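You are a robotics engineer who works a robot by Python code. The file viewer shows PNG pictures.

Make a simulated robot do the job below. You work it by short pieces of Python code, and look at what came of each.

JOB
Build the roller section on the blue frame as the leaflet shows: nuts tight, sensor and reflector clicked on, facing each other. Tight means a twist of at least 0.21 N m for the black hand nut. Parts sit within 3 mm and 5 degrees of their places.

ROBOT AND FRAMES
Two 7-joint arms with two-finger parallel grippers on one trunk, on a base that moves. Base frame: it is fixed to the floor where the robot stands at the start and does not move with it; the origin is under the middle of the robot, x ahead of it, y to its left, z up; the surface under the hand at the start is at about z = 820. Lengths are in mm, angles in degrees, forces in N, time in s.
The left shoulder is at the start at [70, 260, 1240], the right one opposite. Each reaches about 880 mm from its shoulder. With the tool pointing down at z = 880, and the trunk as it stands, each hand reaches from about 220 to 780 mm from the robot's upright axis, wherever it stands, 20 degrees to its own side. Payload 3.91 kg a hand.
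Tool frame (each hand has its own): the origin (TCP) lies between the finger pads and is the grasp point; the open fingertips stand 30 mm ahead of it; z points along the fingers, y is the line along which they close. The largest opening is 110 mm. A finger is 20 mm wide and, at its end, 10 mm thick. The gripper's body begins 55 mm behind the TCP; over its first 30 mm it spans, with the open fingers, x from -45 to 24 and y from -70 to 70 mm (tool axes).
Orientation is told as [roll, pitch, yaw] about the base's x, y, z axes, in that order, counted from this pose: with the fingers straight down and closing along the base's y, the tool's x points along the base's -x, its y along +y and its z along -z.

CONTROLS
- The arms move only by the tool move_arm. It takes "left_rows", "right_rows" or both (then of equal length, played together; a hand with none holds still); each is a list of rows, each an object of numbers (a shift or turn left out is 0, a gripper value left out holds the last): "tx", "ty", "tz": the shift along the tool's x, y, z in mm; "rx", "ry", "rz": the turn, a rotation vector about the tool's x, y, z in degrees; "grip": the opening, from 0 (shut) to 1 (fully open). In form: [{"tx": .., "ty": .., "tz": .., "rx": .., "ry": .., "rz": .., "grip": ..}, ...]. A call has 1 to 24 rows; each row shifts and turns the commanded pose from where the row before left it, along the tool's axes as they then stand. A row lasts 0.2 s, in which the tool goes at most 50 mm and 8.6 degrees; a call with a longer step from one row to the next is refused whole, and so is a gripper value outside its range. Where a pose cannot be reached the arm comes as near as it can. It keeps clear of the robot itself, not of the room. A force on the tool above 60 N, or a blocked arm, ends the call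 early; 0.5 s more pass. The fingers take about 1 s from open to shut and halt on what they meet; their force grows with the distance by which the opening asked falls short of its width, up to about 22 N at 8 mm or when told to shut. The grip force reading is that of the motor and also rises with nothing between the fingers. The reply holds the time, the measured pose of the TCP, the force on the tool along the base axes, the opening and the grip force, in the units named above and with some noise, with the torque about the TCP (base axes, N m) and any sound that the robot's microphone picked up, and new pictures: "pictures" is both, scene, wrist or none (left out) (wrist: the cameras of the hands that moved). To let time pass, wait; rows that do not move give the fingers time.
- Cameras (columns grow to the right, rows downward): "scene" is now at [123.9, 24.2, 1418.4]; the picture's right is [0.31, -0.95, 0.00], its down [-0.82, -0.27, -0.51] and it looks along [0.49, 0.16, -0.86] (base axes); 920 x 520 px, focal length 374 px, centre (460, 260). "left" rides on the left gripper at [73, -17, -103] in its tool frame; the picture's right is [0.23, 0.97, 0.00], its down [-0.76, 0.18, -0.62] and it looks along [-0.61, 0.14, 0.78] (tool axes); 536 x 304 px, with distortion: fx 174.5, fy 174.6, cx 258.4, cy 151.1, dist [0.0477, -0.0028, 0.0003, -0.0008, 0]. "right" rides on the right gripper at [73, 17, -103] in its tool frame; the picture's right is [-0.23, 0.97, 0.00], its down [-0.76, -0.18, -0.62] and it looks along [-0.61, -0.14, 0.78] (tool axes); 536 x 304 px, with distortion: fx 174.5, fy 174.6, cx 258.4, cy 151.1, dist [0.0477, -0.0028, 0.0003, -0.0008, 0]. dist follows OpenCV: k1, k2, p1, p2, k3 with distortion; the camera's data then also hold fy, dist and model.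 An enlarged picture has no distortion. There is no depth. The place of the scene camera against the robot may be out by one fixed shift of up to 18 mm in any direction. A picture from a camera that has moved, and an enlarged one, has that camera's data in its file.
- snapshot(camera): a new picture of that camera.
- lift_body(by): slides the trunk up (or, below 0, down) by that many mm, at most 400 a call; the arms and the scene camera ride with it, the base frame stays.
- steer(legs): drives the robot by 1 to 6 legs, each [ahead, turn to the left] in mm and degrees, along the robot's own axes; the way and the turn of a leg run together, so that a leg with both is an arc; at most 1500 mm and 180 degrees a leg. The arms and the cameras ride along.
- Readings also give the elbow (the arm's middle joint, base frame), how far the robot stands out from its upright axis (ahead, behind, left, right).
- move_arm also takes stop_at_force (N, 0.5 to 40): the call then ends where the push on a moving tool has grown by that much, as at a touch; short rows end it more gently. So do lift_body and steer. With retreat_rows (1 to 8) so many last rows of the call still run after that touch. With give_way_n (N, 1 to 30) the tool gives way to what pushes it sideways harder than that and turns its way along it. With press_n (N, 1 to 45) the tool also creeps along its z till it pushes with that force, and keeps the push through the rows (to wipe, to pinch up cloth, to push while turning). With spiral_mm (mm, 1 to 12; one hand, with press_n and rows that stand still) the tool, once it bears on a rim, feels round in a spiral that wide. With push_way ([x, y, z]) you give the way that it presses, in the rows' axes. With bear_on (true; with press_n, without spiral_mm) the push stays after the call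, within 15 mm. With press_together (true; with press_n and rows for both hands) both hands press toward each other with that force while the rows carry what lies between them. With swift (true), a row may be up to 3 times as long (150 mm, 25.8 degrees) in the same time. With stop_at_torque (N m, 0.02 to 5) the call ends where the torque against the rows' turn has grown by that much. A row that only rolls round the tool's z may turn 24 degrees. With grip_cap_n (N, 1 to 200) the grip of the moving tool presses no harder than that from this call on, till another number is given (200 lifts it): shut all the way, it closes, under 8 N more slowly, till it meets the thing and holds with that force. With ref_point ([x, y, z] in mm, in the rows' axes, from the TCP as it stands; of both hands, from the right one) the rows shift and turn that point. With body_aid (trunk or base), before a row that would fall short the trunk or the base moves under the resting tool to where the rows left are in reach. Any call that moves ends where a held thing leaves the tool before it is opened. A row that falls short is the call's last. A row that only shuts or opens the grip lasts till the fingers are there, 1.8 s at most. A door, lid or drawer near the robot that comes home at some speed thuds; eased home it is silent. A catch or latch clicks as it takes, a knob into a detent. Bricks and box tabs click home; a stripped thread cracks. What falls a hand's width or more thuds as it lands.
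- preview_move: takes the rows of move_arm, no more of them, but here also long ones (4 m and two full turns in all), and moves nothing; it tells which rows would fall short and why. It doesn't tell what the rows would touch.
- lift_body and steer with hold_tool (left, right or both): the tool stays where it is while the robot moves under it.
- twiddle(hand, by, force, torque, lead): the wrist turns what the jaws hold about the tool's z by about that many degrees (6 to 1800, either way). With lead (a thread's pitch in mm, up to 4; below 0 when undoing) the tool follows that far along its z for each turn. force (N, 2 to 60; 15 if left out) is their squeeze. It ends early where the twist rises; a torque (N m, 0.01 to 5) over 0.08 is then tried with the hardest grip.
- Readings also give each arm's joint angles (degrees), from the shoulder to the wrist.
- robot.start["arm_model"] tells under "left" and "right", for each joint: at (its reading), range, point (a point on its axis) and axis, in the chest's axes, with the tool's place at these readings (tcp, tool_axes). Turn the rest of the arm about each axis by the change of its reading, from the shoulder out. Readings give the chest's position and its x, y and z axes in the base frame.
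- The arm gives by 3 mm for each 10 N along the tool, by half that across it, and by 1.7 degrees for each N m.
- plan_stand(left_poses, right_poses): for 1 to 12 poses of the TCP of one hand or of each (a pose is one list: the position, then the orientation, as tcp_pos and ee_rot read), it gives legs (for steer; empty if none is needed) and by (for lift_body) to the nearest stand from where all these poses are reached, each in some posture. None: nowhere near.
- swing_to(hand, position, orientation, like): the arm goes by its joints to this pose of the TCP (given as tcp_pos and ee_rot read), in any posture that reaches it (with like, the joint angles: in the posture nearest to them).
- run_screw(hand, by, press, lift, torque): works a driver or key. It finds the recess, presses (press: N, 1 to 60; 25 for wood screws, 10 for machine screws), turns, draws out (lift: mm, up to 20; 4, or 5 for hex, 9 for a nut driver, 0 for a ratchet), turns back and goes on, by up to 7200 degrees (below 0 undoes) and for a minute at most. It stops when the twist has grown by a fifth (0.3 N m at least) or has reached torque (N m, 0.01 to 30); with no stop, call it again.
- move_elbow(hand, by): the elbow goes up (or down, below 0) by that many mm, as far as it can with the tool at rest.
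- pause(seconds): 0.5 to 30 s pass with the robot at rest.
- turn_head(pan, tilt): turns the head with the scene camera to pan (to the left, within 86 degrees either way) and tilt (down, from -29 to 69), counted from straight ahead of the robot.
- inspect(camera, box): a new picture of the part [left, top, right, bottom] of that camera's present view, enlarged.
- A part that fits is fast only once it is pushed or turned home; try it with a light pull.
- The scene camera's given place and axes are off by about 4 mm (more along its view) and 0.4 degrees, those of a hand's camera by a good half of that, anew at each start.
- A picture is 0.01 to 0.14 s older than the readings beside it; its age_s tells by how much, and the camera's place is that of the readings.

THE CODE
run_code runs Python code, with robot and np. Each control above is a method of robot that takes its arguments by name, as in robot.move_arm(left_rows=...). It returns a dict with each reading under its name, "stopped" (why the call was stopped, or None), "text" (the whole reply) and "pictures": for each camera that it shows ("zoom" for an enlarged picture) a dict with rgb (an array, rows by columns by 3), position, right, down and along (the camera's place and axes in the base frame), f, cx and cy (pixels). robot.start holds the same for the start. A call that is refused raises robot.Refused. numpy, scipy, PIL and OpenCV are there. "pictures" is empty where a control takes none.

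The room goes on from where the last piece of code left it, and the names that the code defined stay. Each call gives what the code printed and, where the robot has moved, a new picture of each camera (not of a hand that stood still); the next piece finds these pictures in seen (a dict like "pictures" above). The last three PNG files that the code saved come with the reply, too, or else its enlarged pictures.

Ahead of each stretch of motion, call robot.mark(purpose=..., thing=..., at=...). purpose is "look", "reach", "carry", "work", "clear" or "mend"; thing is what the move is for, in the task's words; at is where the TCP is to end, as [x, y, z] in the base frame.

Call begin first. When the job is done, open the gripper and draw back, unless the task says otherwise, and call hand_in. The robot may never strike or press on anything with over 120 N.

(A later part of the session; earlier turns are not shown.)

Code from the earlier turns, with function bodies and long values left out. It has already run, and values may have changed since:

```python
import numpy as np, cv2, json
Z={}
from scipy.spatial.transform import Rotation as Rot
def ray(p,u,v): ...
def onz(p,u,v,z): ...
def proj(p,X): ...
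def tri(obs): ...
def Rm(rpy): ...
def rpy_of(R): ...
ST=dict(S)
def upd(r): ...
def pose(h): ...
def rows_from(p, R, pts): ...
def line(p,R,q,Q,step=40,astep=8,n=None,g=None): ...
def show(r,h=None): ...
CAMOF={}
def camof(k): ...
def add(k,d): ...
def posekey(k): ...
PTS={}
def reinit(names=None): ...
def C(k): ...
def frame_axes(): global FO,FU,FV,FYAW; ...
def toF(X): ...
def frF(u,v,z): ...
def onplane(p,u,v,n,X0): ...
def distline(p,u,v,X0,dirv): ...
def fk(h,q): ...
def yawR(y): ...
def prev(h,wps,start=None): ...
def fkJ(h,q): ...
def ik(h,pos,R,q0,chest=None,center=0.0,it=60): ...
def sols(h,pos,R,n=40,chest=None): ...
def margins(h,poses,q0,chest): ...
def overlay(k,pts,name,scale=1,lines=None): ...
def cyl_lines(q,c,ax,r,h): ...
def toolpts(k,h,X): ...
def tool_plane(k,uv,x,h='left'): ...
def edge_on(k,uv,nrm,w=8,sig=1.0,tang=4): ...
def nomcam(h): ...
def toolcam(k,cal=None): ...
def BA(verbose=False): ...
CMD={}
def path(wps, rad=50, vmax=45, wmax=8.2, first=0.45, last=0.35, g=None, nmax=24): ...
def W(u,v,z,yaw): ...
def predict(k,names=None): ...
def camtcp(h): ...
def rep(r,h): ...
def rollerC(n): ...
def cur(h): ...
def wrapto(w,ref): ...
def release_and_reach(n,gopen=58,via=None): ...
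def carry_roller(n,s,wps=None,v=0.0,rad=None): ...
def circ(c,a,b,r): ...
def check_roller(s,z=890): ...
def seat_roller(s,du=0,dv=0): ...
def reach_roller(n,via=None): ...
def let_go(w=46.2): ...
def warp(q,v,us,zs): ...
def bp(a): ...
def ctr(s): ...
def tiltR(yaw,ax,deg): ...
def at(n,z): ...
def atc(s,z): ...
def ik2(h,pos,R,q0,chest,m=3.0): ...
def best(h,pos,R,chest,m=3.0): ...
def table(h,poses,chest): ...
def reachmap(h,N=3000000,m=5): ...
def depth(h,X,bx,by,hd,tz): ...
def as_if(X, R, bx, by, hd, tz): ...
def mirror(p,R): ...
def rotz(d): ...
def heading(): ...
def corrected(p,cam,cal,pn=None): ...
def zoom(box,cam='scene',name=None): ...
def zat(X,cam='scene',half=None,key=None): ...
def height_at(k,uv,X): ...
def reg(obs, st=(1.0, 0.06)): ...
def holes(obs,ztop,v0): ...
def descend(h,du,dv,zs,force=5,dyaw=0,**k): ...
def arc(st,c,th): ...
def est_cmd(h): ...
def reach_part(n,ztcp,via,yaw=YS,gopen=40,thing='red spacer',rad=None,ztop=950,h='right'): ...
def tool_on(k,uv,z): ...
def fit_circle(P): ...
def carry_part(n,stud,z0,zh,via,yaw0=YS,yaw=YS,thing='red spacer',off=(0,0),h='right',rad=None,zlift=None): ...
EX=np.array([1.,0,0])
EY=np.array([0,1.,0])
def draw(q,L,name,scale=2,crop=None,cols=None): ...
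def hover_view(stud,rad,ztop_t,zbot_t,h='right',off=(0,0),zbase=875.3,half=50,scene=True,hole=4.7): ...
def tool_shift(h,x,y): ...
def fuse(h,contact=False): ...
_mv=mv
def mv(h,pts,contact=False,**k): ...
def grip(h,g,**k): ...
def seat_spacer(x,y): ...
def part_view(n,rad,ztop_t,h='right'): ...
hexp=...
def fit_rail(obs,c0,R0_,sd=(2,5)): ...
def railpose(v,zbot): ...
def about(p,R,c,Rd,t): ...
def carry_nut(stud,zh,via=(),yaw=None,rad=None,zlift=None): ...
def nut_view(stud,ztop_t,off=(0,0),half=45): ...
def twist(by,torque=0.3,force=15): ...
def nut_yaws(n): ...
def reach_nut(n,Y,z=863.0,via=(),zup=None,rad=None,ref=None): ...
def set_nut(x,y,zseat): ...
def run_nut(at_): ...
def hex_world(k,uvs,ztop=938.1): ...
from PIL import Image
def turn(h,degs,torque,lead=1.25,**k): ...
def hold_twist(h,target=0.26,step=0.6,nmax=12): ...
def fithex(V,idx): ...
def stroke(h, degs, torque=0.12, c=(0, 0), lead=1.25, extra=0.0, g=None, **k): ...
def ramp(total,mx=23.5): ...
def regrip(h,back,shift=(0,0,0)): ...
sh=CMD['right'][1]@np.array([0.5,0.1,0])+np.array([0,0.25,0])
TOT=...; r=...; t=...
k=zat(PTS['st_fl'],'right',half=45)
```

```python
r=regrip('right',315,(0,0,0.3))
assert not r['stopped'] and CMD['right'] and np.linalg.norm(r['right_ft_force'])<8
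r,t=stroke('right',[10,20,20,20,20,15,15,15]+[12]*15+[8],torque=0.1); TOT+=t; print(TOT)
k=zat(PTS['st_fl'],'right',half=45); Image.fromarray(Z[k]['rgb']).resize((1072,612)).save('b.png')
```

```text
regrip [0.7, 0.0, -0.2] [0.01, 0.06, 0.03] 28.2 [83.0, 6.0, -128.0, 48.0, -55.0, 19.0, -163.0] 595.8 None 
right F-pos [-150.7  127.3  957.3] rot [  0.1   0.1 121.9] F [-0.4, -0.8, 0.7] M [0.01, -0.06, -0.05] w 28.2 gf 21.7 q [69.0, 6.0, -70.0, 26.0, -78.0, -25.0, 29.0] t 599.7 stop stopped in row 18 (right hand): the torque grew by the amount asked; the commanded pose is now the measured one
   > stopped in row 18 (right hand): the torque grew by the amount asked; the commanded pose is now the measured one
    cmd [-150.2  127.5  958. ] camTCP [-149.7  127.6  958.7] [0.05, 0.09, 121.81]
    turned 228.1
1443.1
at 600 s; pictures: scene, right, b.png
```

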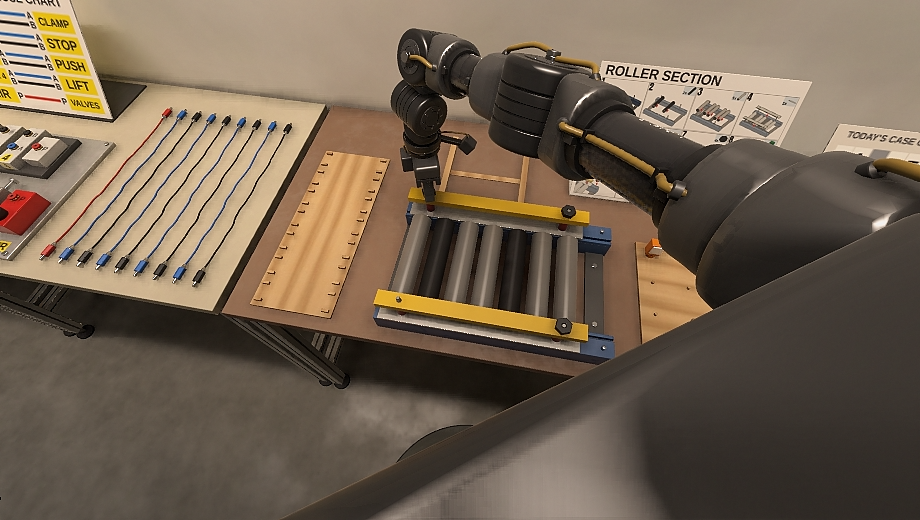

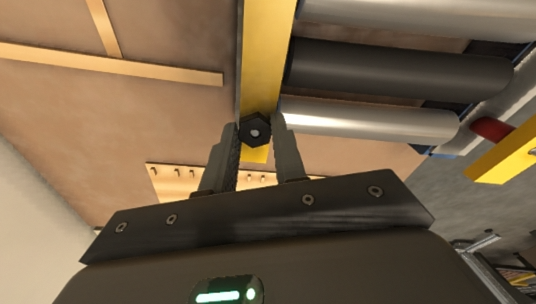

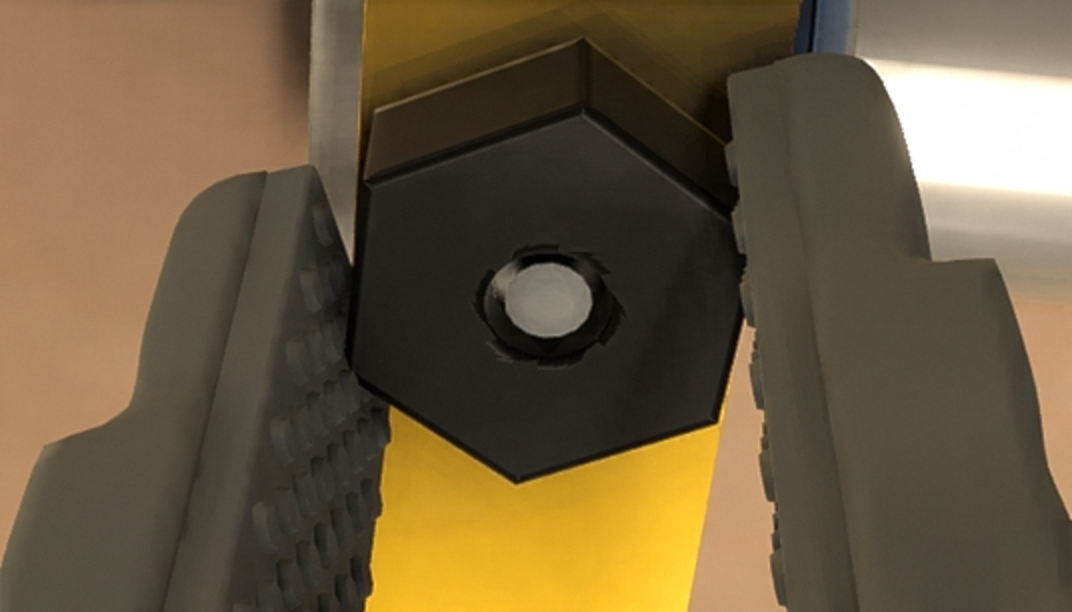

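```python
r,t=stroke('right',[1.5]*24,torque=0.31); TOT+=t; print(TOT)
```

```text
right F-pos [-150.9  127.4  957.3] rot [  0.    0.3 102.3] F [-0.4, -1.1, 0.1] M [0.03, 0.13, -0.17] w 28.2 gf 22.2 q [69.0, 5.0, -65.0, 25.0, -78.0, -29.0, 46.0] t 606.0 stop stopped in row 14 (right hand): the torque grew by the amount asked; the commanded pose is now the measured one
   > stopped in row 14 (right hand): the torque grew by the amount asked; the commanded pose is now the measured one
    cmd [-150.2  128.4  957.5] camTCP [-149.5  129.3  957.8] [-0.05, 0.33, 102.16]
    turned 19.6
1462.6999999999998
at 606 s; pictures: scene, right
```

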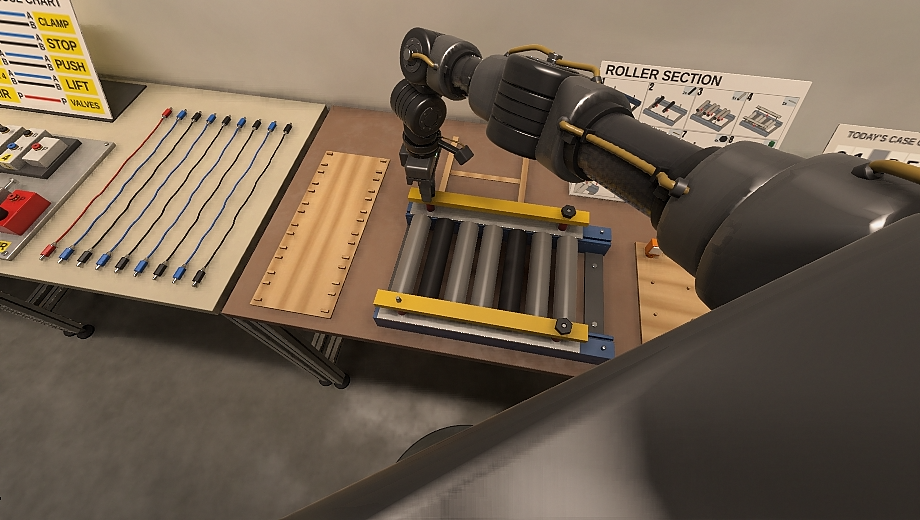

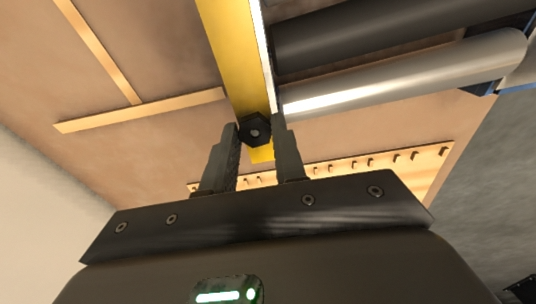

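```python
r=hold_twist('right',0.26,0.8,8)
```

```text
0 yaw 102.3 M [-0.05, -0.06, 0.24] F [-0.5, -1.1, 0.3] w 28.2 t 606.6 None
1 yaw 101.8 M [0.04, 0.01, 0.32] F [0.8, -0.5, 0.2] w 28.2 t 607.0 None
at 607 s; pictures: scene
```

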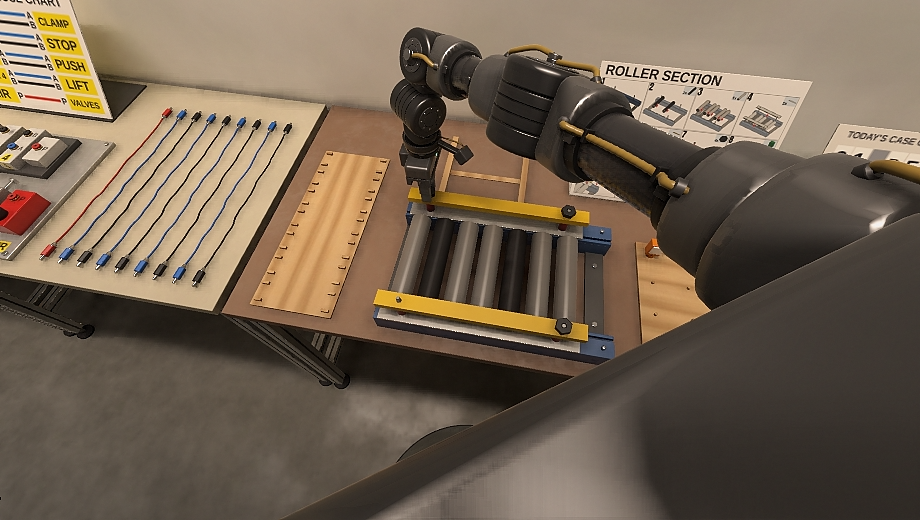

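```python
print(nut_yaws('nutD'))
w0=wrapto(cur('right'),FYAW-250); f0=toF(w0[:3]); f=toF(PTS['nutD']); Y=-219.2; Y0=w0[3]-FYAW
pts=path([w0,W(f0[0],f0[1],f0[2]+45,Y0),W(230,118,992,Y0+30),W(f[0],f[1],960,Y),W(f[0],f[1],863,Y)],rad=[22,80,50],first=0.3,last=0.2)
for p_,R_,_ in pts: print(np.round(toF(p_),1),np.round(rpy_of(R_)[2]-FYAW,1))
pv=robot.preview_move(right_rows=rows_from(*CMD['right'],pts)); print(pv['text'])
```

```text
[(np.float64(-339.2), np.float64(-3.5)), (np.float64(-279.2), np.float64(9.7)), (np.float64(-219.2), np.float64(12.9)), (np.float64(-159.2), np.float64(-3.5)), (np.float64(-99.2), np.float64(9.7)), (np.float64(-39.2), np.float64(12.9))]
[-150.2  128.4  970.5] 88.4
[-146.9  128.3  994.6] 88.7
[-106.2  127.2 1001.3] 91.9
[ -63.   126.  1000.1] 95.3
[-19.8 124.8 998.9] 98.7
[ 23.4 123.6 997.7] 102.1
[ 66.6 122.5 996.5] 105.5
[109.8 121.3 995.3] 109.0
[153.  120.1 994.1] 112.4
[196.2 119.  992.4] 115.8
[239.3 117.9 989.5] 119.4
[282.3 116.9 985.3] 123.0
[325.2 115.9 980.1] 126.8
[368.1 115.  974.7] 130.5
[410.9 114.  969.3] 134.3
[453.6 113.1 962.7] 138.0
[482.2 112.5 932.8] 140.5
[485.2 112.4 889.8] 140.8
[485.2 112.4 871.6] 140.8
[485.2 112.4 863. ] 140.8
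every row is in reach
at 607 s; pictures: scene
```

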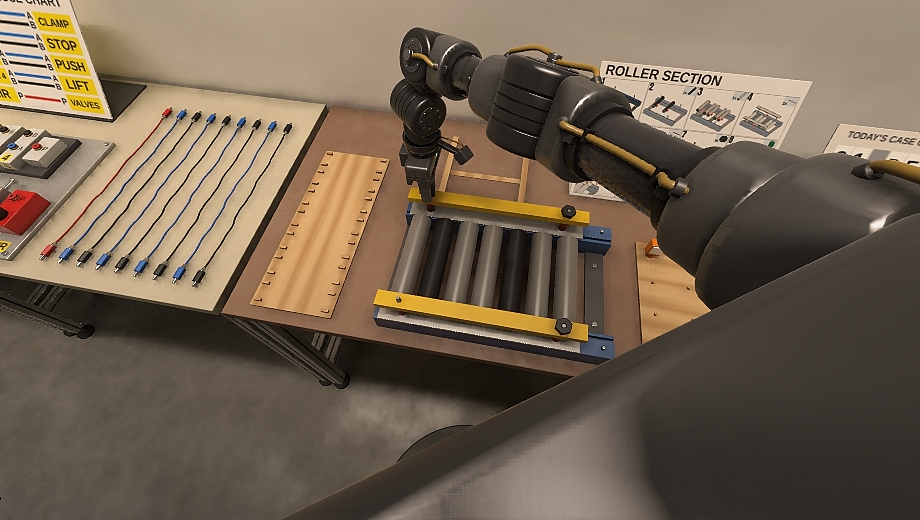

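```python
robot.mark(purpose='clear',thing='black hand nut',at=frF(f0[0],f0[1],995).tolist())
r=grip('right',41/110); print(r['right_width'],r['right_moment'])
robot.mark(purpose='reach',thing='black hand nut',at=pts[-1][0].tolist())
r=mv('right',pts,check=False,pictures='both'); rep(r,'right')
k=zat(PTS['nutD'],'right',half=50); draw(toolcam(k),[hexp((0,0),15.5,0,CMD['right'][0][2]-842.3)],'o1.png',2)
```

```text
40.9 [0.01, 0.04, 0.01]
right F-pos [486.5 115.9 863.2] rot [  0.2   0.  153.6] F [-0.4, 0.0, 0.0] M [-0.01, -0.03, -0.01] w 40.9 gf 0.0 q [55.0, 76.0, -116.0, 67.0, -30.0, 12.0, -17.0] t 612.1 stop None
    cmd [485.5 114.3 863.3] camTCP [485.1 116.4 864.2] [0.15, 0.06, 153.48]
at 612 s; pictures: scene, right, o1.png
```

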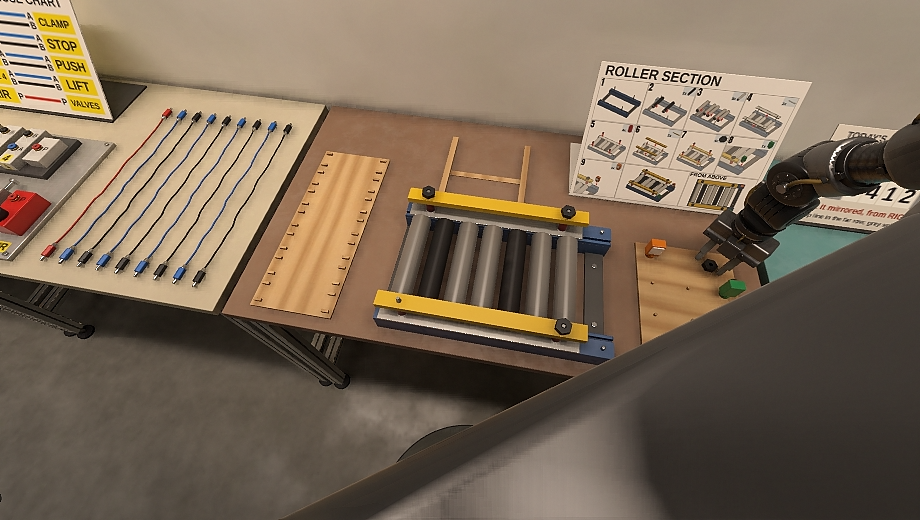

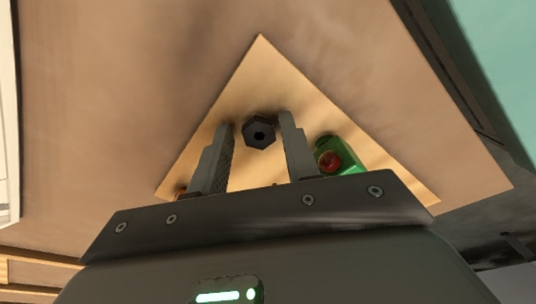

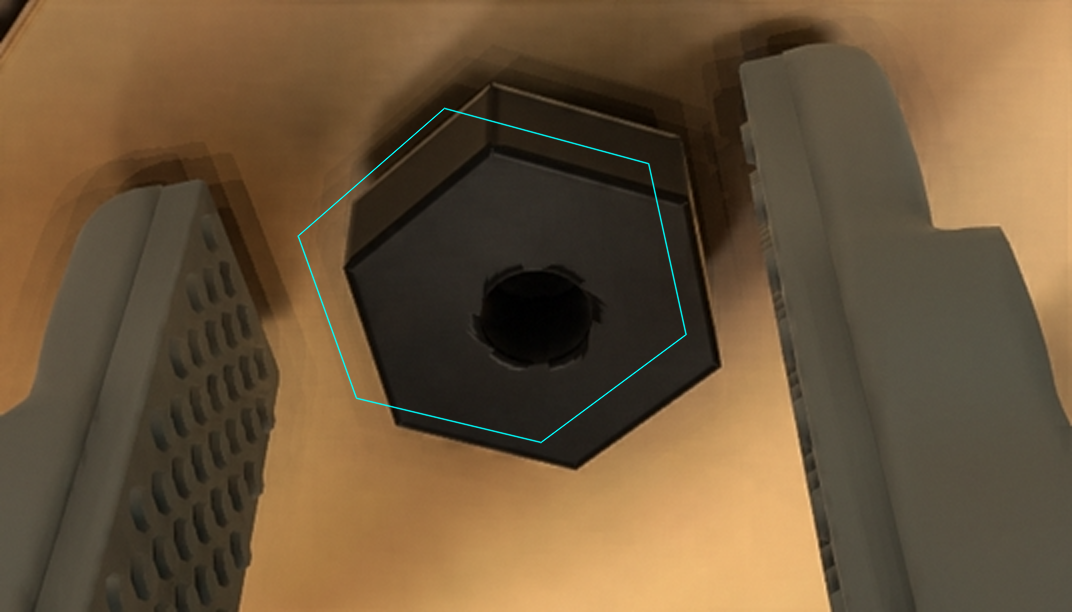

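```python
V=np.array([tool_on(k,np.array(uv)*0.5,21.2) for uv in[(345,267),(492,147),(685,203),(720,367),(577,468),(396,425)]])
x,e=fithex(V,[-1,0,1,2,3,4]); print(x,e)
CMD['right']=None; fuse('right')
p,R=CMD['right']; print(toF(p),rpy_of(R))
pg=p+R@np.array([x[0],x[1],0]); pg[2]=863; Rg=Rm([0,0,rpy_of(R)[2]+7.4-x[2]]); print(toF(pg),rpy_of(Rg))
f=toF(pg); Y0=rpy_of(Rg)[2]-FYAW-360; s=toF(PTS['st_nl']); Y1=Y0+140
pts=path([W(f[0],f[1],863,Y0),W(f[0],f[1],965,Y0),W(230,25,1015,Y0+55),W(s[0],s[1],1026,Y1),W(s[0],s[1],1018,Y1)],rad=[60,100,7],first=0.3,last=0.2)
for p_,R_,_ in pts: print(np.round(toF(p_),1),np.round(rpy_of(R_)[2]-FYAW,1))
pv=robot.preview_move(right_rows=rows_from(p,R,[(pg,Rg,None)]+pts)[:24]); print(pv['text'])
```

```text
[-3.7  2.3  0.7 15.3] 0.1959433220705602
[485.8 116.1 863.7] [  0.2   0.  153.5]
[485.3 111.8 863. ] [  0.    0.  160.3]
[485.3 111.8 876.2] 148.1
[485.3 111.8 901.3] 148.1
[479.3 109.7 944.6] 149.4
[449.6  99.7 971.9] 155.8
[412.4  87.  979.3] 163.8
[375.2  74.3 986.6] -188.2
[337.9  61.7 993.9] -180.2
[ 300.7   49.  1001.2] -172.1
[ 263.6   36.2 1007.9] -164.1
[ 226.9   22.9 1012.8] -156.1
[ 190.6    9.  1015.8] -148.1
[ 154.6   -5.4 1017.2] -140.1
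[ 118.7  -19.8 1018.2] -132.0
[  82.8  -34.3 1019.3] -124.0
[  46.9  -48.8 1020.3] -116.0
[  11.   -63.2 1021.3] -108.0
[ -24.8  -77.7 1022.4] -100.0
[ -60.7  -92.1 1023.4] -91.9
[ -96.6 -106.6 1024.4] -83.9
[-132.5 -121.1 1025.5] -75.9
[-147.6 -127.1 1025.6] -72.5
[-150.3 -128.2 1018. ] -71.9
every row is in reach
at 612 s; pictures: scene
```

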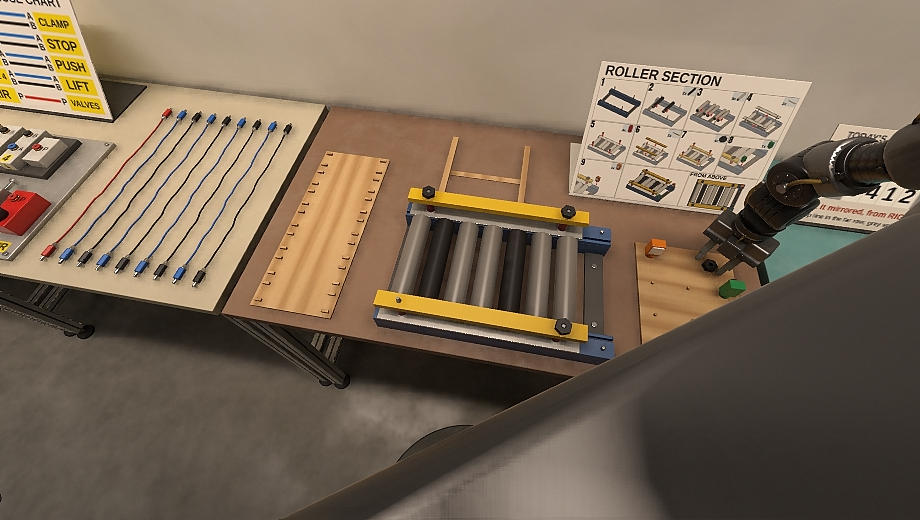

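```python
ks1=zat(frF(510.5,50,855),'right',half=50); ks2=zat(frF(510.5,50,855),'scene',half=40); kr2=zat(frF(360.5,125,855),'scene',half=40); print(ks1,ks2,kr2)
robot.mark(purpose='reach',thing='black hand nut',at=pg.tolist())
r=_mv('right',[(pg,Rg,None),(pg,Rg,0)],check=False); fuse('right'); print('grip',r['right_width'],r['right_ft_force'],r['right_moment'])
assert 26<r['right_width']<31
robot.mark(purpose='carry',thing='black hand nut',at=pts[-1][0].tolist())
r=mv('right',pts,check=False,pictures='both'); rep(r,'right')
k=nut_view('st_nl',20.6,half=50)
Image.fromarray(np.vstack([Z[ks1]['rgb']])).resize((1072,608)).save('b.png')
```

```text
r135 s136 s137
grip 27.9 [-0.1, 0.4, -0.7] [0.01, -0.02, 0.02]
right F-pos [-151.1 -126.3 1019.5] rot [  0.    0.4 -59.8] F [-0.2, -0.2, 0.2] M [-0.01, -0.02, 0.0] w 27.9 gf 21.8 q [89.0, 4.0, -113.0, 104.0, -67.0, -7.0, -66.0] t 617.8 stop None
    cmd [-150.6 -127.4 1018.4] camTCP [-150.8 -125.3 1019.1] [-0.08, 0.4, -59.97]
stud in tool (by command) [ 0.1 -0.9 81.2]
px(2x) per mm x,y: stud tip [[-2.3, -9.1], [9.5, -2.1]] nut top [[-3.1, -10.8], [12.7, -2.5]]
at 618 s; pictures: scene, right, o1.png, b.png
```

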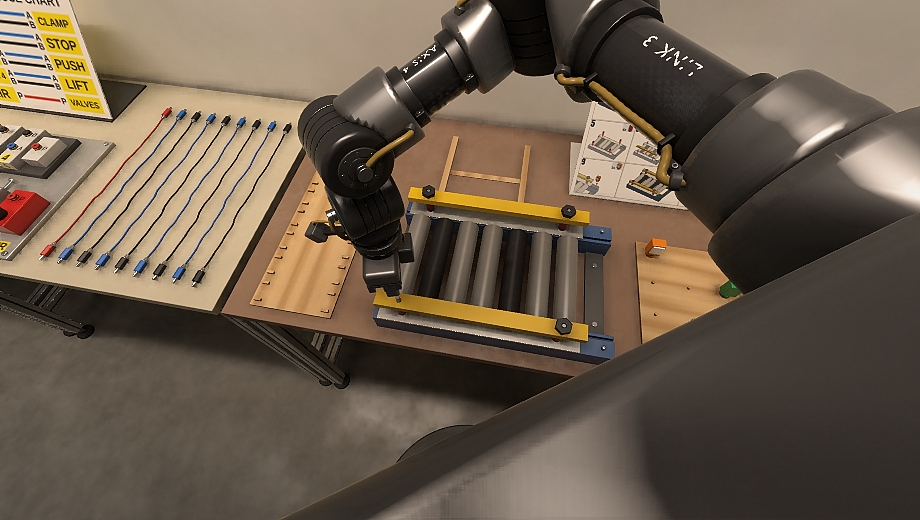

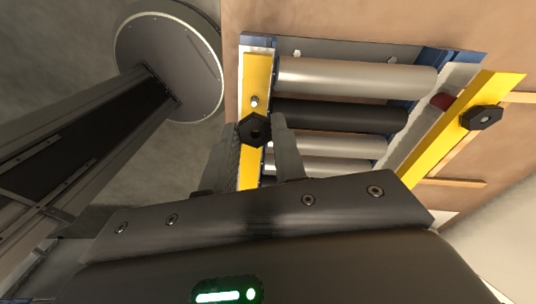

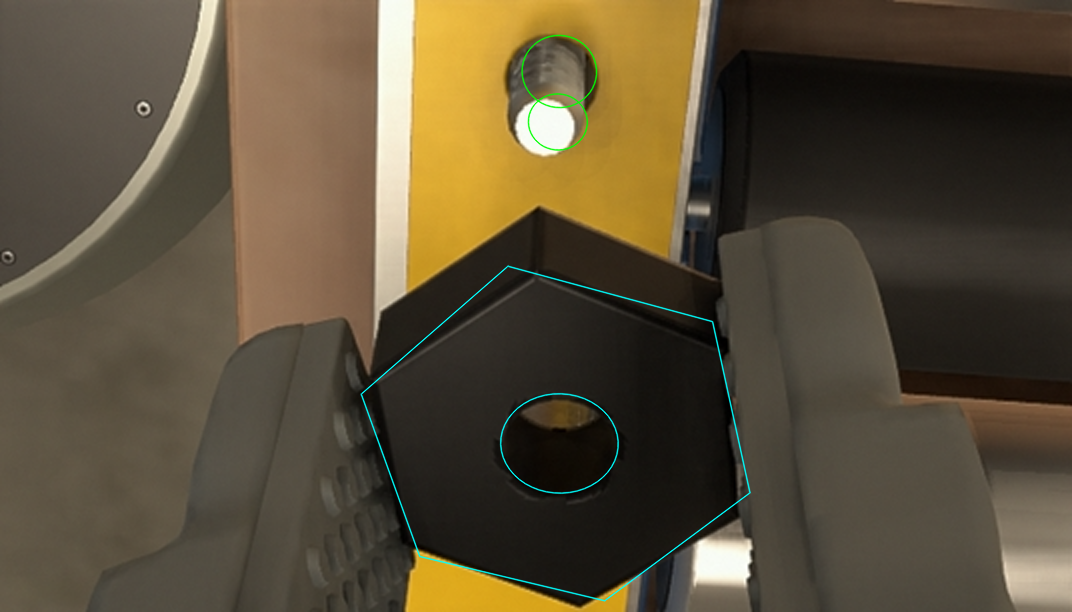

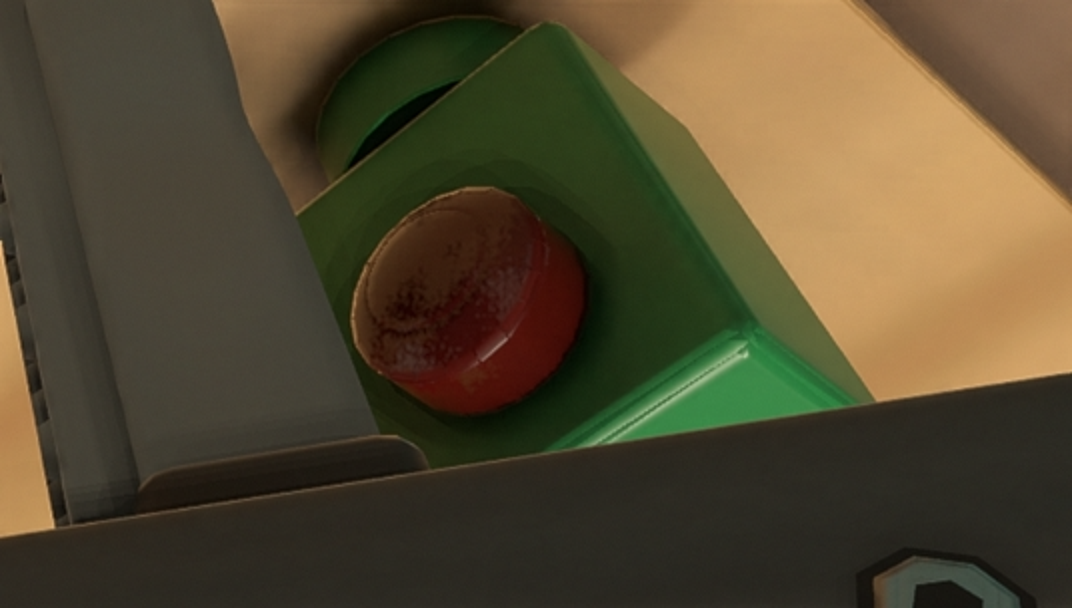

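```python
V=np.array([tool_on(k,np.array(uv)*0.5,20.6) for uv in[(368,386),(537,276),(581,606),(413,549)]])
x,e=fithex(V,[-1,0,3,4]); print('nut',x,e)
st=tool_on(k,np.array((545,127))*0.5,81.9); print('stud',st)
CMD['right']=None; fuse('right'); p,R=CMD['right']; print(toF(p),rpy_of(R))
S=p+R@st; print('stud by hand',toF(S))
R1=Rm([0,0,rpy_of(R)[2]]); NC=np.array([x[0],0.5*x[1],0]); tgt=S-R1@NC; f=toF(tgt); print(f,NC)
zseat=963.7
robot.mark(purpose='carry',thing='black hand nut',at=frF(f[0],f[1],zseat).tolist())
r=mv('right',[(frF(f[0],f[1],z),R1,None) for z in(1008,993,zseat+17,zseat+12)])
r=descend('right',0,0,[zseat+d for d in(10,8,6,4,2,0,-1.5,-3)],force=3,pictures='wrist')
k=zat(PTS['st_nl'],'right',half=45); Image.fromarray(Z[k]['rgb']).resize((1072,612)).save('b.png')
```

```text
nut [-0.8 -0.1  6.4 15.1] 0.40332660342221693
stud [-0.5 -2.3 81.9]
[-151.  -125.8 1019.3] [ -0.    0.4 -59.9]
stud by hand [-150.3 -128.1  937.4]
[-151.1 -128.2  937.4] [-0.8 -0.1  0. ]
right F-pos [-151.1 -127.6  962.3] rot [  0.3  -0.3 -59.9] F [0.5, -0.6, 1.2] M [-0.01, -0.01, 0.02] w 27.9 gf 22.1 q [83.0, 3.0, -117.0, 97.0, -64.0, -11.0, -70.0] t 621.0 stop stopped in row 8 (right hand): the force on the tool changed by as much as was asked; the commanded pose now lies on the row's line, as far along as the tool got
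   > stopped in row 8 (right hand): the force on the tool changed by as much as was asked; the commanded pose now lies on the row's line, as far along as the tool got
    cmd [-150.9 -128.1  963.1] camTCP [-150.5 -128.6  964.6] [0.24, -0.42, -59.96]
at 621 s; pictures: scene, right, b.png
```

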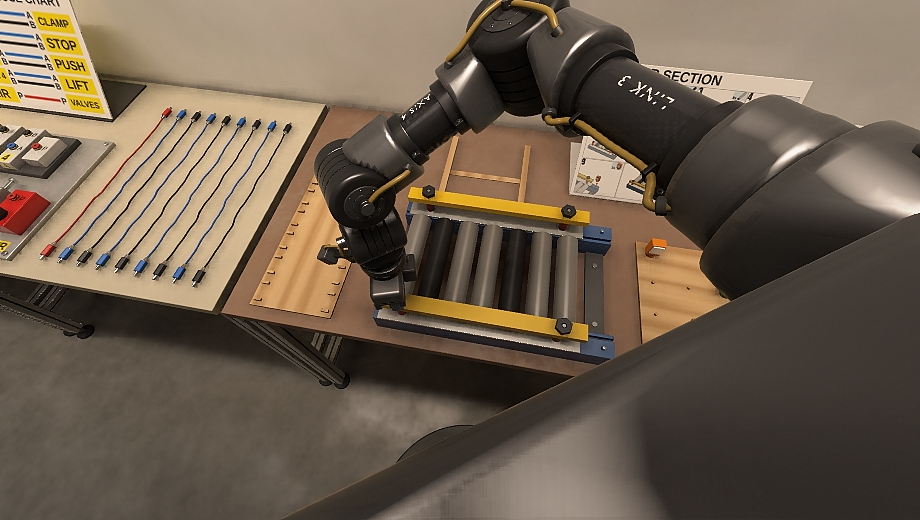

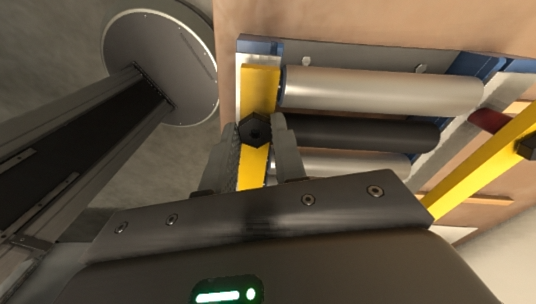

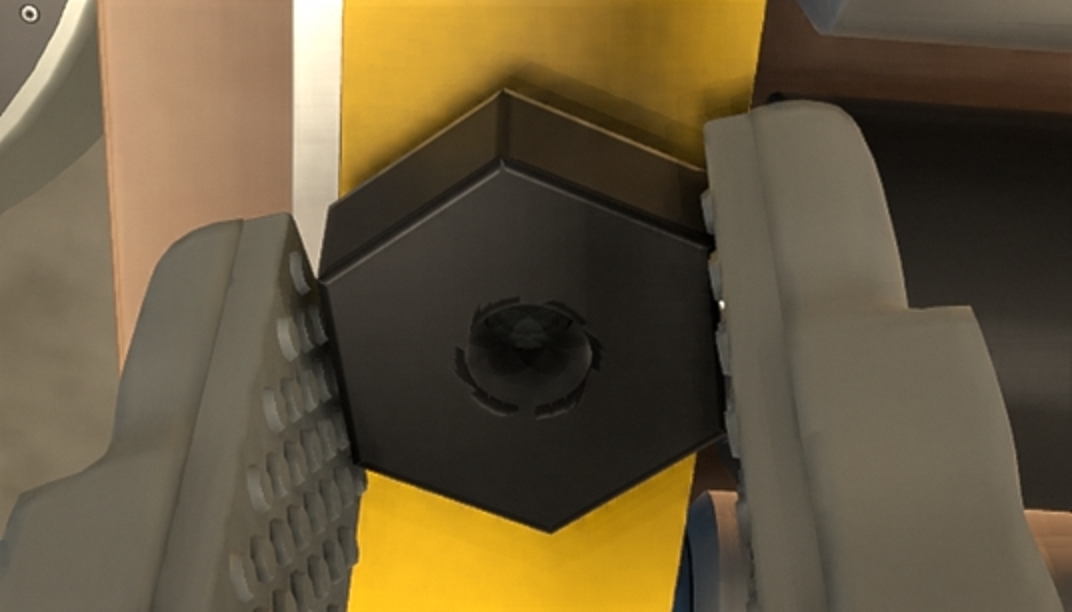

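```python
print(ST["right joints allow a turn about the tool's z of"])
pv=robot.preview_move(right_rows=[dict(rz=a) for a in ramp(235)])['text']; print(pv); assert 'every row' in pv
robot.mark(purpose='work',thing='black hand nut',at=(CMD['right'][0]-[0,0,4.5]).tolist())
r,t=stroke('right',ramp(235),c=(-0.7,-0.05),extra=0.1); TOT=t
k=zat(PTS['st_nl'],'right',half=45); Image.fromarray(Z[k]['rgb']).resize((1072,612)).save('b.png')
print(robot.preview_move(right_rows=[dict(rz=a) for a in ramp(-315)]+[dict(rz=157),dict(rz=158)])['text'])
```

```text
[250.0, -110.0]
every row is in reach
right F-pos [-150.1 -128.6  962.5] rot [-0.3  0.2 65.2] F [1.9, 0.1, 1.1] M [0.01, 0.02, 0.06] w 27.9 gf 22.2 q [76.0, 5.0, -107.0, 95.0, -73.0, -15.0, 161.0] t 623.6 stop None
    cmd [-149.7 -128.4  962.2] camTCP [-148.9 -127.8  963.2] [-0.3, 0.24, 65.08]
    turned 235.0
every row is in reach
at 624 s; pictures: scene, right, b.png
```

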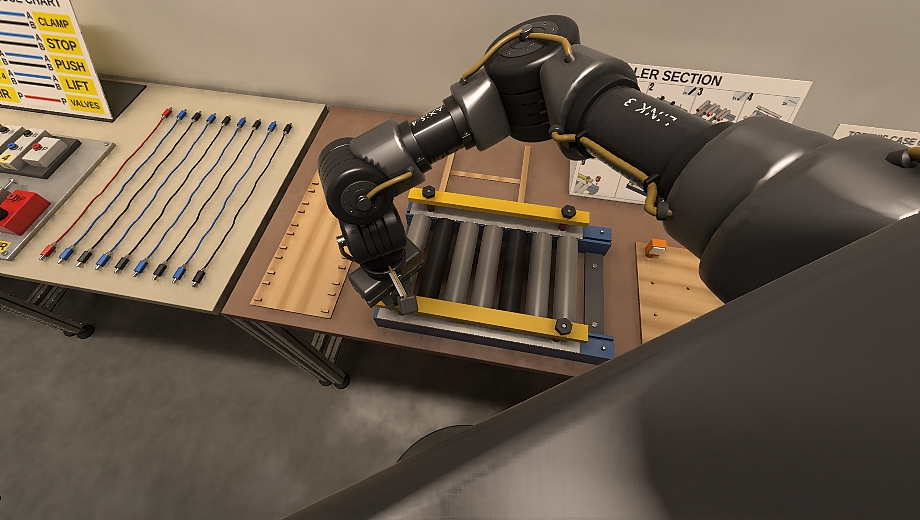

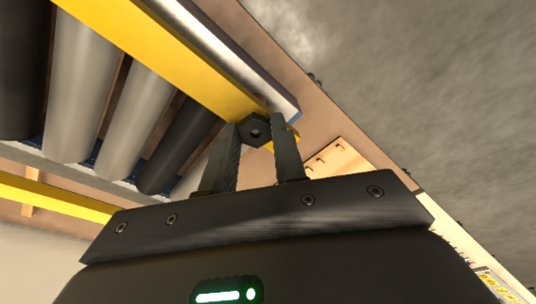

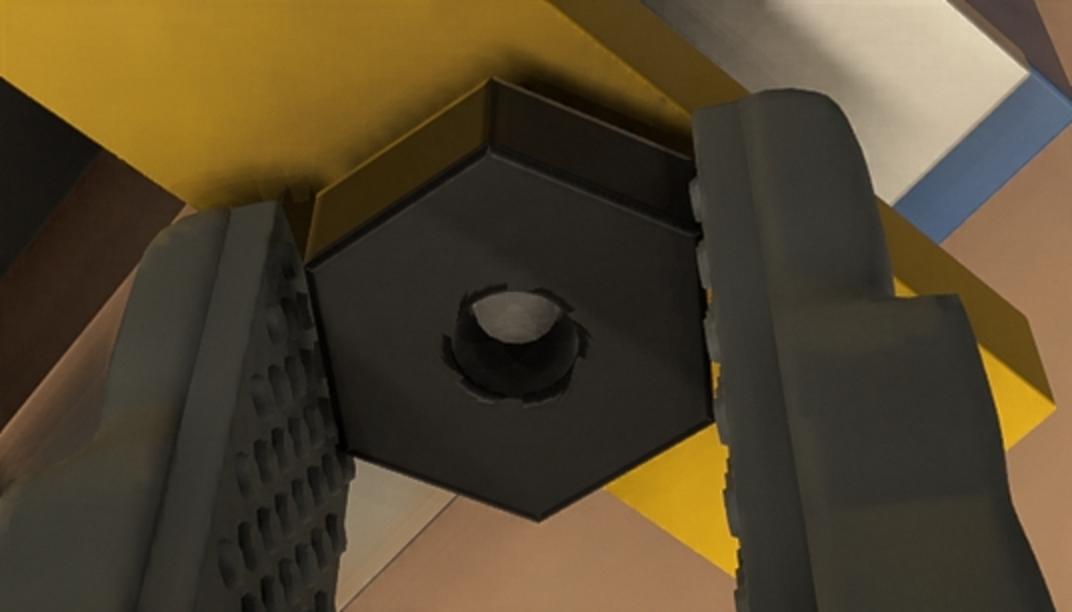

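```python
def regrip(h,back,shift=(0,0,0),tilt=None):
    p,R=CMD[h]; cum=np.cumsum(ramp(-back)); sh=np.array(shift,float)
    pts=[(p,R,39/110)]+[(p+sh*(a/cum[-1]),R@Rot.from_rotvec([0,0,a],degrees=True).as_matrix(),None) for a in cum]
    pts.append((pts[-1][0],pts[-1][1],0))
    rows=rows_from(p,R,pts)
    if tilt is not None:
        rv=pts[-1][1].T@np.array(tilt); rows.insert(len(rows)-1,dict(rx=float(rv[0]),ry=float(rv[1]),grip=0.0))
    r=upd(robot.move_arm(**{h+'_rows':rows})); CMD[h]=pts[-1][:2] if not r['stopped'] and 'out of reach' not in r['text'] else None
    print('regrip',r[h+'_ft_force'],r[h+'_moment'],r[h+'_width'],np.round(r[h+'_joint angles']).tolist(),r['time'],r['stopped'],'OUT' if 'out of reach' in r['text'] else ''); return r
sh=CMD['right'][1]@np.array([-0.7,-0.05,0])+np.array([0.3,-0.1,0.2])
for i in range(3):
    r=regrip('right',315,sh if i==0 else (0,0,0.2),tilt=(0.2,0.25,0) if i==0 else None)
    assert not r['stopped'] and CMD['right'] and np.linalg.norm(r['right_ft_force'])<8
    r,t=stroke('right',ramp(315)); TOT+=t; print(TOT)
    if r['stopped'] or 'out of reach' in r['text'] or np.linalg.norm(r['right_ft_force'])>8: break
k=zat(PTS['st_nl'],'right',half=45); Image.fromarray(Z[k]['rgb']).resize((1072,612)).save('b.png')
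```

```text
regrip [-0.4, 1.0, 1.1] [0.04, -0.06, 0.03] 27.9 [89.0, -1.0, -128.0, 98.0, -52.0, -6.0, -146.0] 627.8 None 
right F-pos [-149.2 -128.2  962.9] rot [ 0.   0.1 65.1] F [-0.5, 0.6, 0.7] M [0.0, -0.02, -0.02] w 27.9 gf 21.4 q [76.0, 6.0, -107.0, 96.0, -73.0, -15.0, 161.0] t 631.3 stop None
    cmd [-150.  -127.7  961.3] camTCP [-149.4 -127.4  961.7] [-0.14, -0.01, 64.96]
    turned 315.0
550.0
regrip [0.7, 1.8, 1.3] [0.01, -0.02, 0.04] 27.9 [89.0, -1.0, -128.0, 99.0, -52.0, -7.0, -146.0] 635.9 None 
right F-pos [-149.2 -128.9  960.1] rot [ 0.   0.1 65.3] F [1.1, 0.1, -0.3] M [-0.01, -0.03, 0.0] w 27.9 gf 22.0 q [76.0, 6.0, -107.0, 95.0, -73.0, -15.0, 160.0] t 639.4 stop None
    cmd [-150.  -127.7  960.4] camTCP [-149.8 -127.4  960.4] [0.05, 0.13, 65.2]
    turned 315.0
865.0
regrip [-1.1, 3.0, 0.0] [0.03, 0.03, -0.01] 27.9 [89.0, -1.0, -129.0, 98.0, -52.0, -7.0, -146.0] 644.0 None 
right F-pos [-150.4 -128.2  959. ] rot [ 0.   0.  65.2] F [0.4, -0.8, 0.0] M [0.01, 0.01, 0.03] w 27.9 gf 22.2 q [76.0, 6.0, -107.0, 95.0, -73.0, -16.0, 160.0] t 647.5 stop None
    cmd [-150.  -127.7  959.5] camTCP [-149.5 -128.2  958.6] [0.03, 0.01, 65.11]
    turned 315.0
1180.0
at 647 s; pictures: scene, right, b.png
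```

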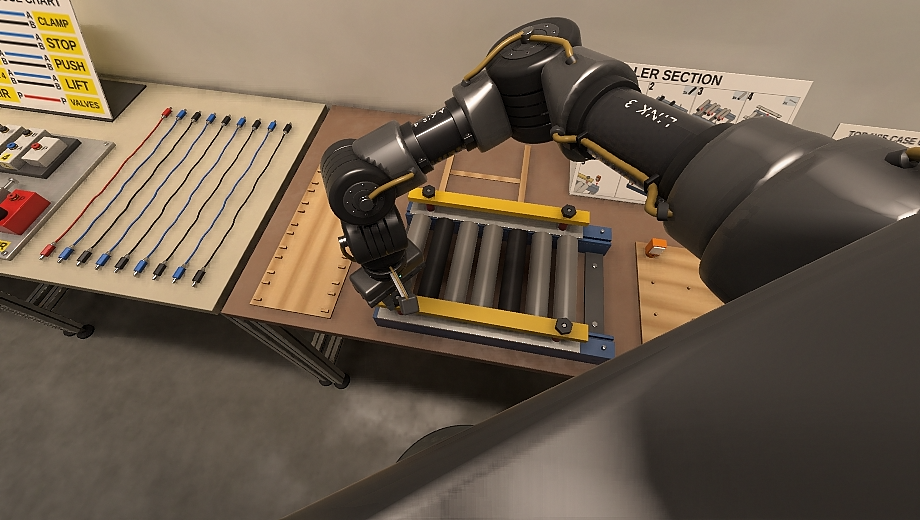

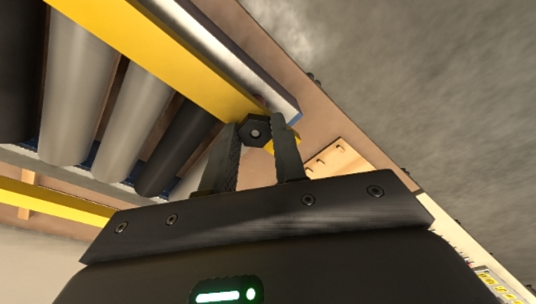

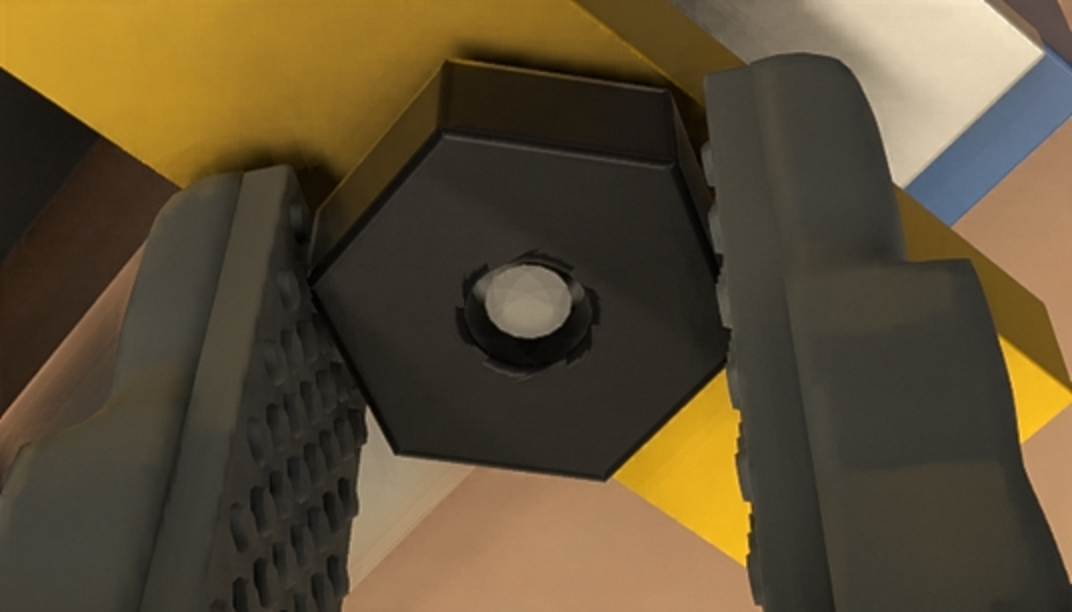

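```python
r=regrip('right',315,(0,0.1,0.2))
assert not r['stopped'] and CMD['right'] and np.linalg.norm(r['right_ft_force'])<8
r,t=stroke('right',[12,23,23,23,23,23,20,16]+[10]*14+[6],torque=0.1); TOT+=t; print(TOT)
if r['stopped']:
    r,t=stroke('right',[2.0]*5+[1.5]*16,torque=0.28-min(r['right_moment'][2],0.1)); TOT+=t; print(TOT)
    if r['stopped']: r=hold_twist('right',0.26,0.8,8)
k=zat(PTS['st_nl'],'right',half=45); Image.fromarray(Z[k]['rgb']).resize((1072,612)).save('b.png')
```

```text
regrip [-1.2, 0.0, 0.7] [0.03, 0.0, 0.05] 27.9 [89.0, -1.0, -129.0, 98.0, -52.0, -7.0, -146.0] 652.0 None 
right F-pos [-149.4 -127.2  958.7] rot [ -0.1   0.1 115.8] F [2.6, 0.1, 1.3] M [-0.03, 0.01, -0.1] w 27.9 gf 21.5 q [77.0, 5.0, -109.0, 96.0, -71.0, -15.0, 110.0] t 656.4 stop stopped in row 20 (right hand): the torque grew by the amount asked; the commanded pose is now the measured one
   > stopped in row 20 (right hand): the torque grew by the amount asked; the commanded pose is now the measured one
    cmd [-149.2 -127.6  958.3] camTCP [-149.  -128.   957.8] [-0.1, 0.01, 115.89]
    turned 264.6
1444.6
right F-pos [-149.6 -127.4  958.7] rot [-0.4  0.  93.8] F [-0.1, -1.4, 0.5] M [-0.01, -0.13, -0.1] w 27.9 gf 22.1 q [78.0, 5.0, -110.0, 96.0, -70.0, -14.0, 133.0] t 662.6 stop stopped in row 15 (right hand): the torque grew by the amount asked; the commanded pose is now the measured one
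   > stopped in row 15 (right hand): the torque grew by the amount asked; the commanded pose is now the measured one
    cmd [-149.9 -127.2  958.5] camTCP [-150.3 -126.9  958.4] [-0.41, -0.2, 93.58]
    turned 22.0
1466.6
0 yaw 93.8 M [0.01, 0.03, 0.22] F [0.5, -0.6, 0.3] w 27.9 t 663.1 None
1 yaw 93.2 M [-0.03, -0.12, 0.4] F [-0.1, -1.0, 0.0] w 27.9 t 663.5 None
at 664 s; pictures: scene, right, b.png
```

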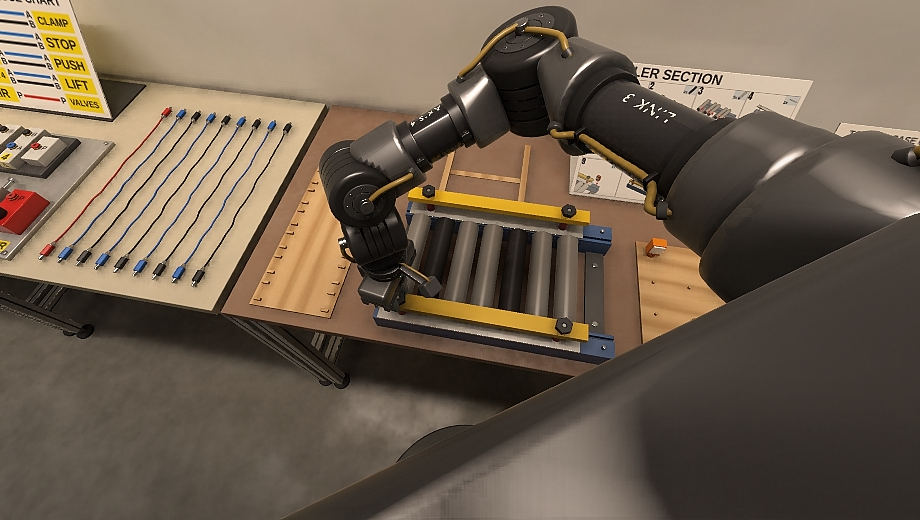

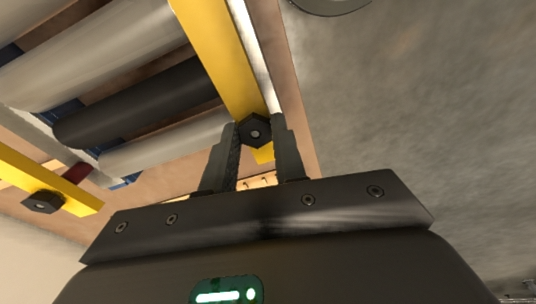

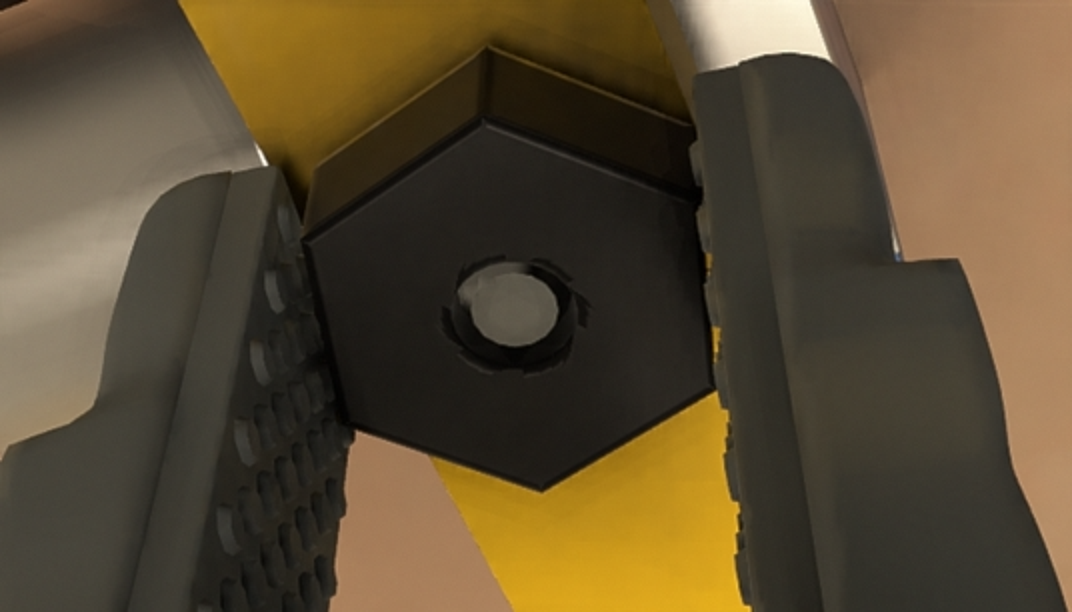

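```python
def box(c,hu,hv,z0,z1,yaw=0):
    a=np.radians(yaw); eu=np.array([np.cos(a),np.sin(a)]); ev=np.array([-eu[1],eu[0]])
    P=[np.array(c)+su*hu*eu+sv*hv*ev for su,sv in[(-1,-1),(1,-1),(1,1),(-1,1),(-1,-1)]]
    L=[np.array([frF(*q,z) for q in P]) for z in(z0,z1)]+[np.array([frF(*q,z0),frF(*q,z1)]) for q in P[:4]]
    return L
L=box((510.5,50),15,10,845,875)+[circ(frF(510.5,50,828.4),EX,EY,11)]
i1=draw(C('r135'),L,None,2); i2=draw(C('s136'),L,None,1); i3=draw(C('s137'),box((360.5,125),14.5,10,845,875)+[circ(frF(360.5,125,828.4),EX,EY,11)],None,1)
i1.save('o1.png'); Image.fromarray(np.vstack([np.array(i2),np.array(i3)])).save('o2.png')
print([ (k,CAMOF.get(k)) for k in list(Z)[:60]])
```

```text
[('frame', None), ('rollers', None), ('board', None), ('r1', None), ('l1', None), ('l2', None), ('leaf', None), ('lf1', None), ('lf2', None), ('lf3', None), ('lf4', None), ('lf5', None), ('lf6', None), ('s_nl', None), ('s_nr', None), ('s_fl', None), ('s_fr', None), ('s_nm', None), ('s_fm', None), ('l_fl', None), ('l_fr', None), ('r_a', None), ('r_b', None), ('r_c', None), ('r_d', None), ('s_b1', None), ('s_b2', None), ('s_st', None), ('s_r1', None), ('s_r2', None), ('l_r1', None), ('s_r3', None), ('l_r2', None), ('s_g2l', None), ('s_g2r', None), ('l_g2', None), ('s_g1l', None), ('s_g1r', None), ('r_g', None), ('s2_a', None), ('s2_b', None), ('l3_a', None), ('l3_b', None), ('l3_c', None), ('l3_d', None), ('l3_f1', None), ('l3_f2', None), ('l3_f3', None), ('s3_h', None), ('s3_rh', None), ('l3_s1', None), ('l3_s2', None), ('r3_s1', None), ('r3_s2', None), ('r3_f1', None), ('r3_f2', None), ('s4', None), ('l4_a', None), ('l4_b', None), ('r4', None)]
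at 664 s; pictures: o1.png, o2.png
```

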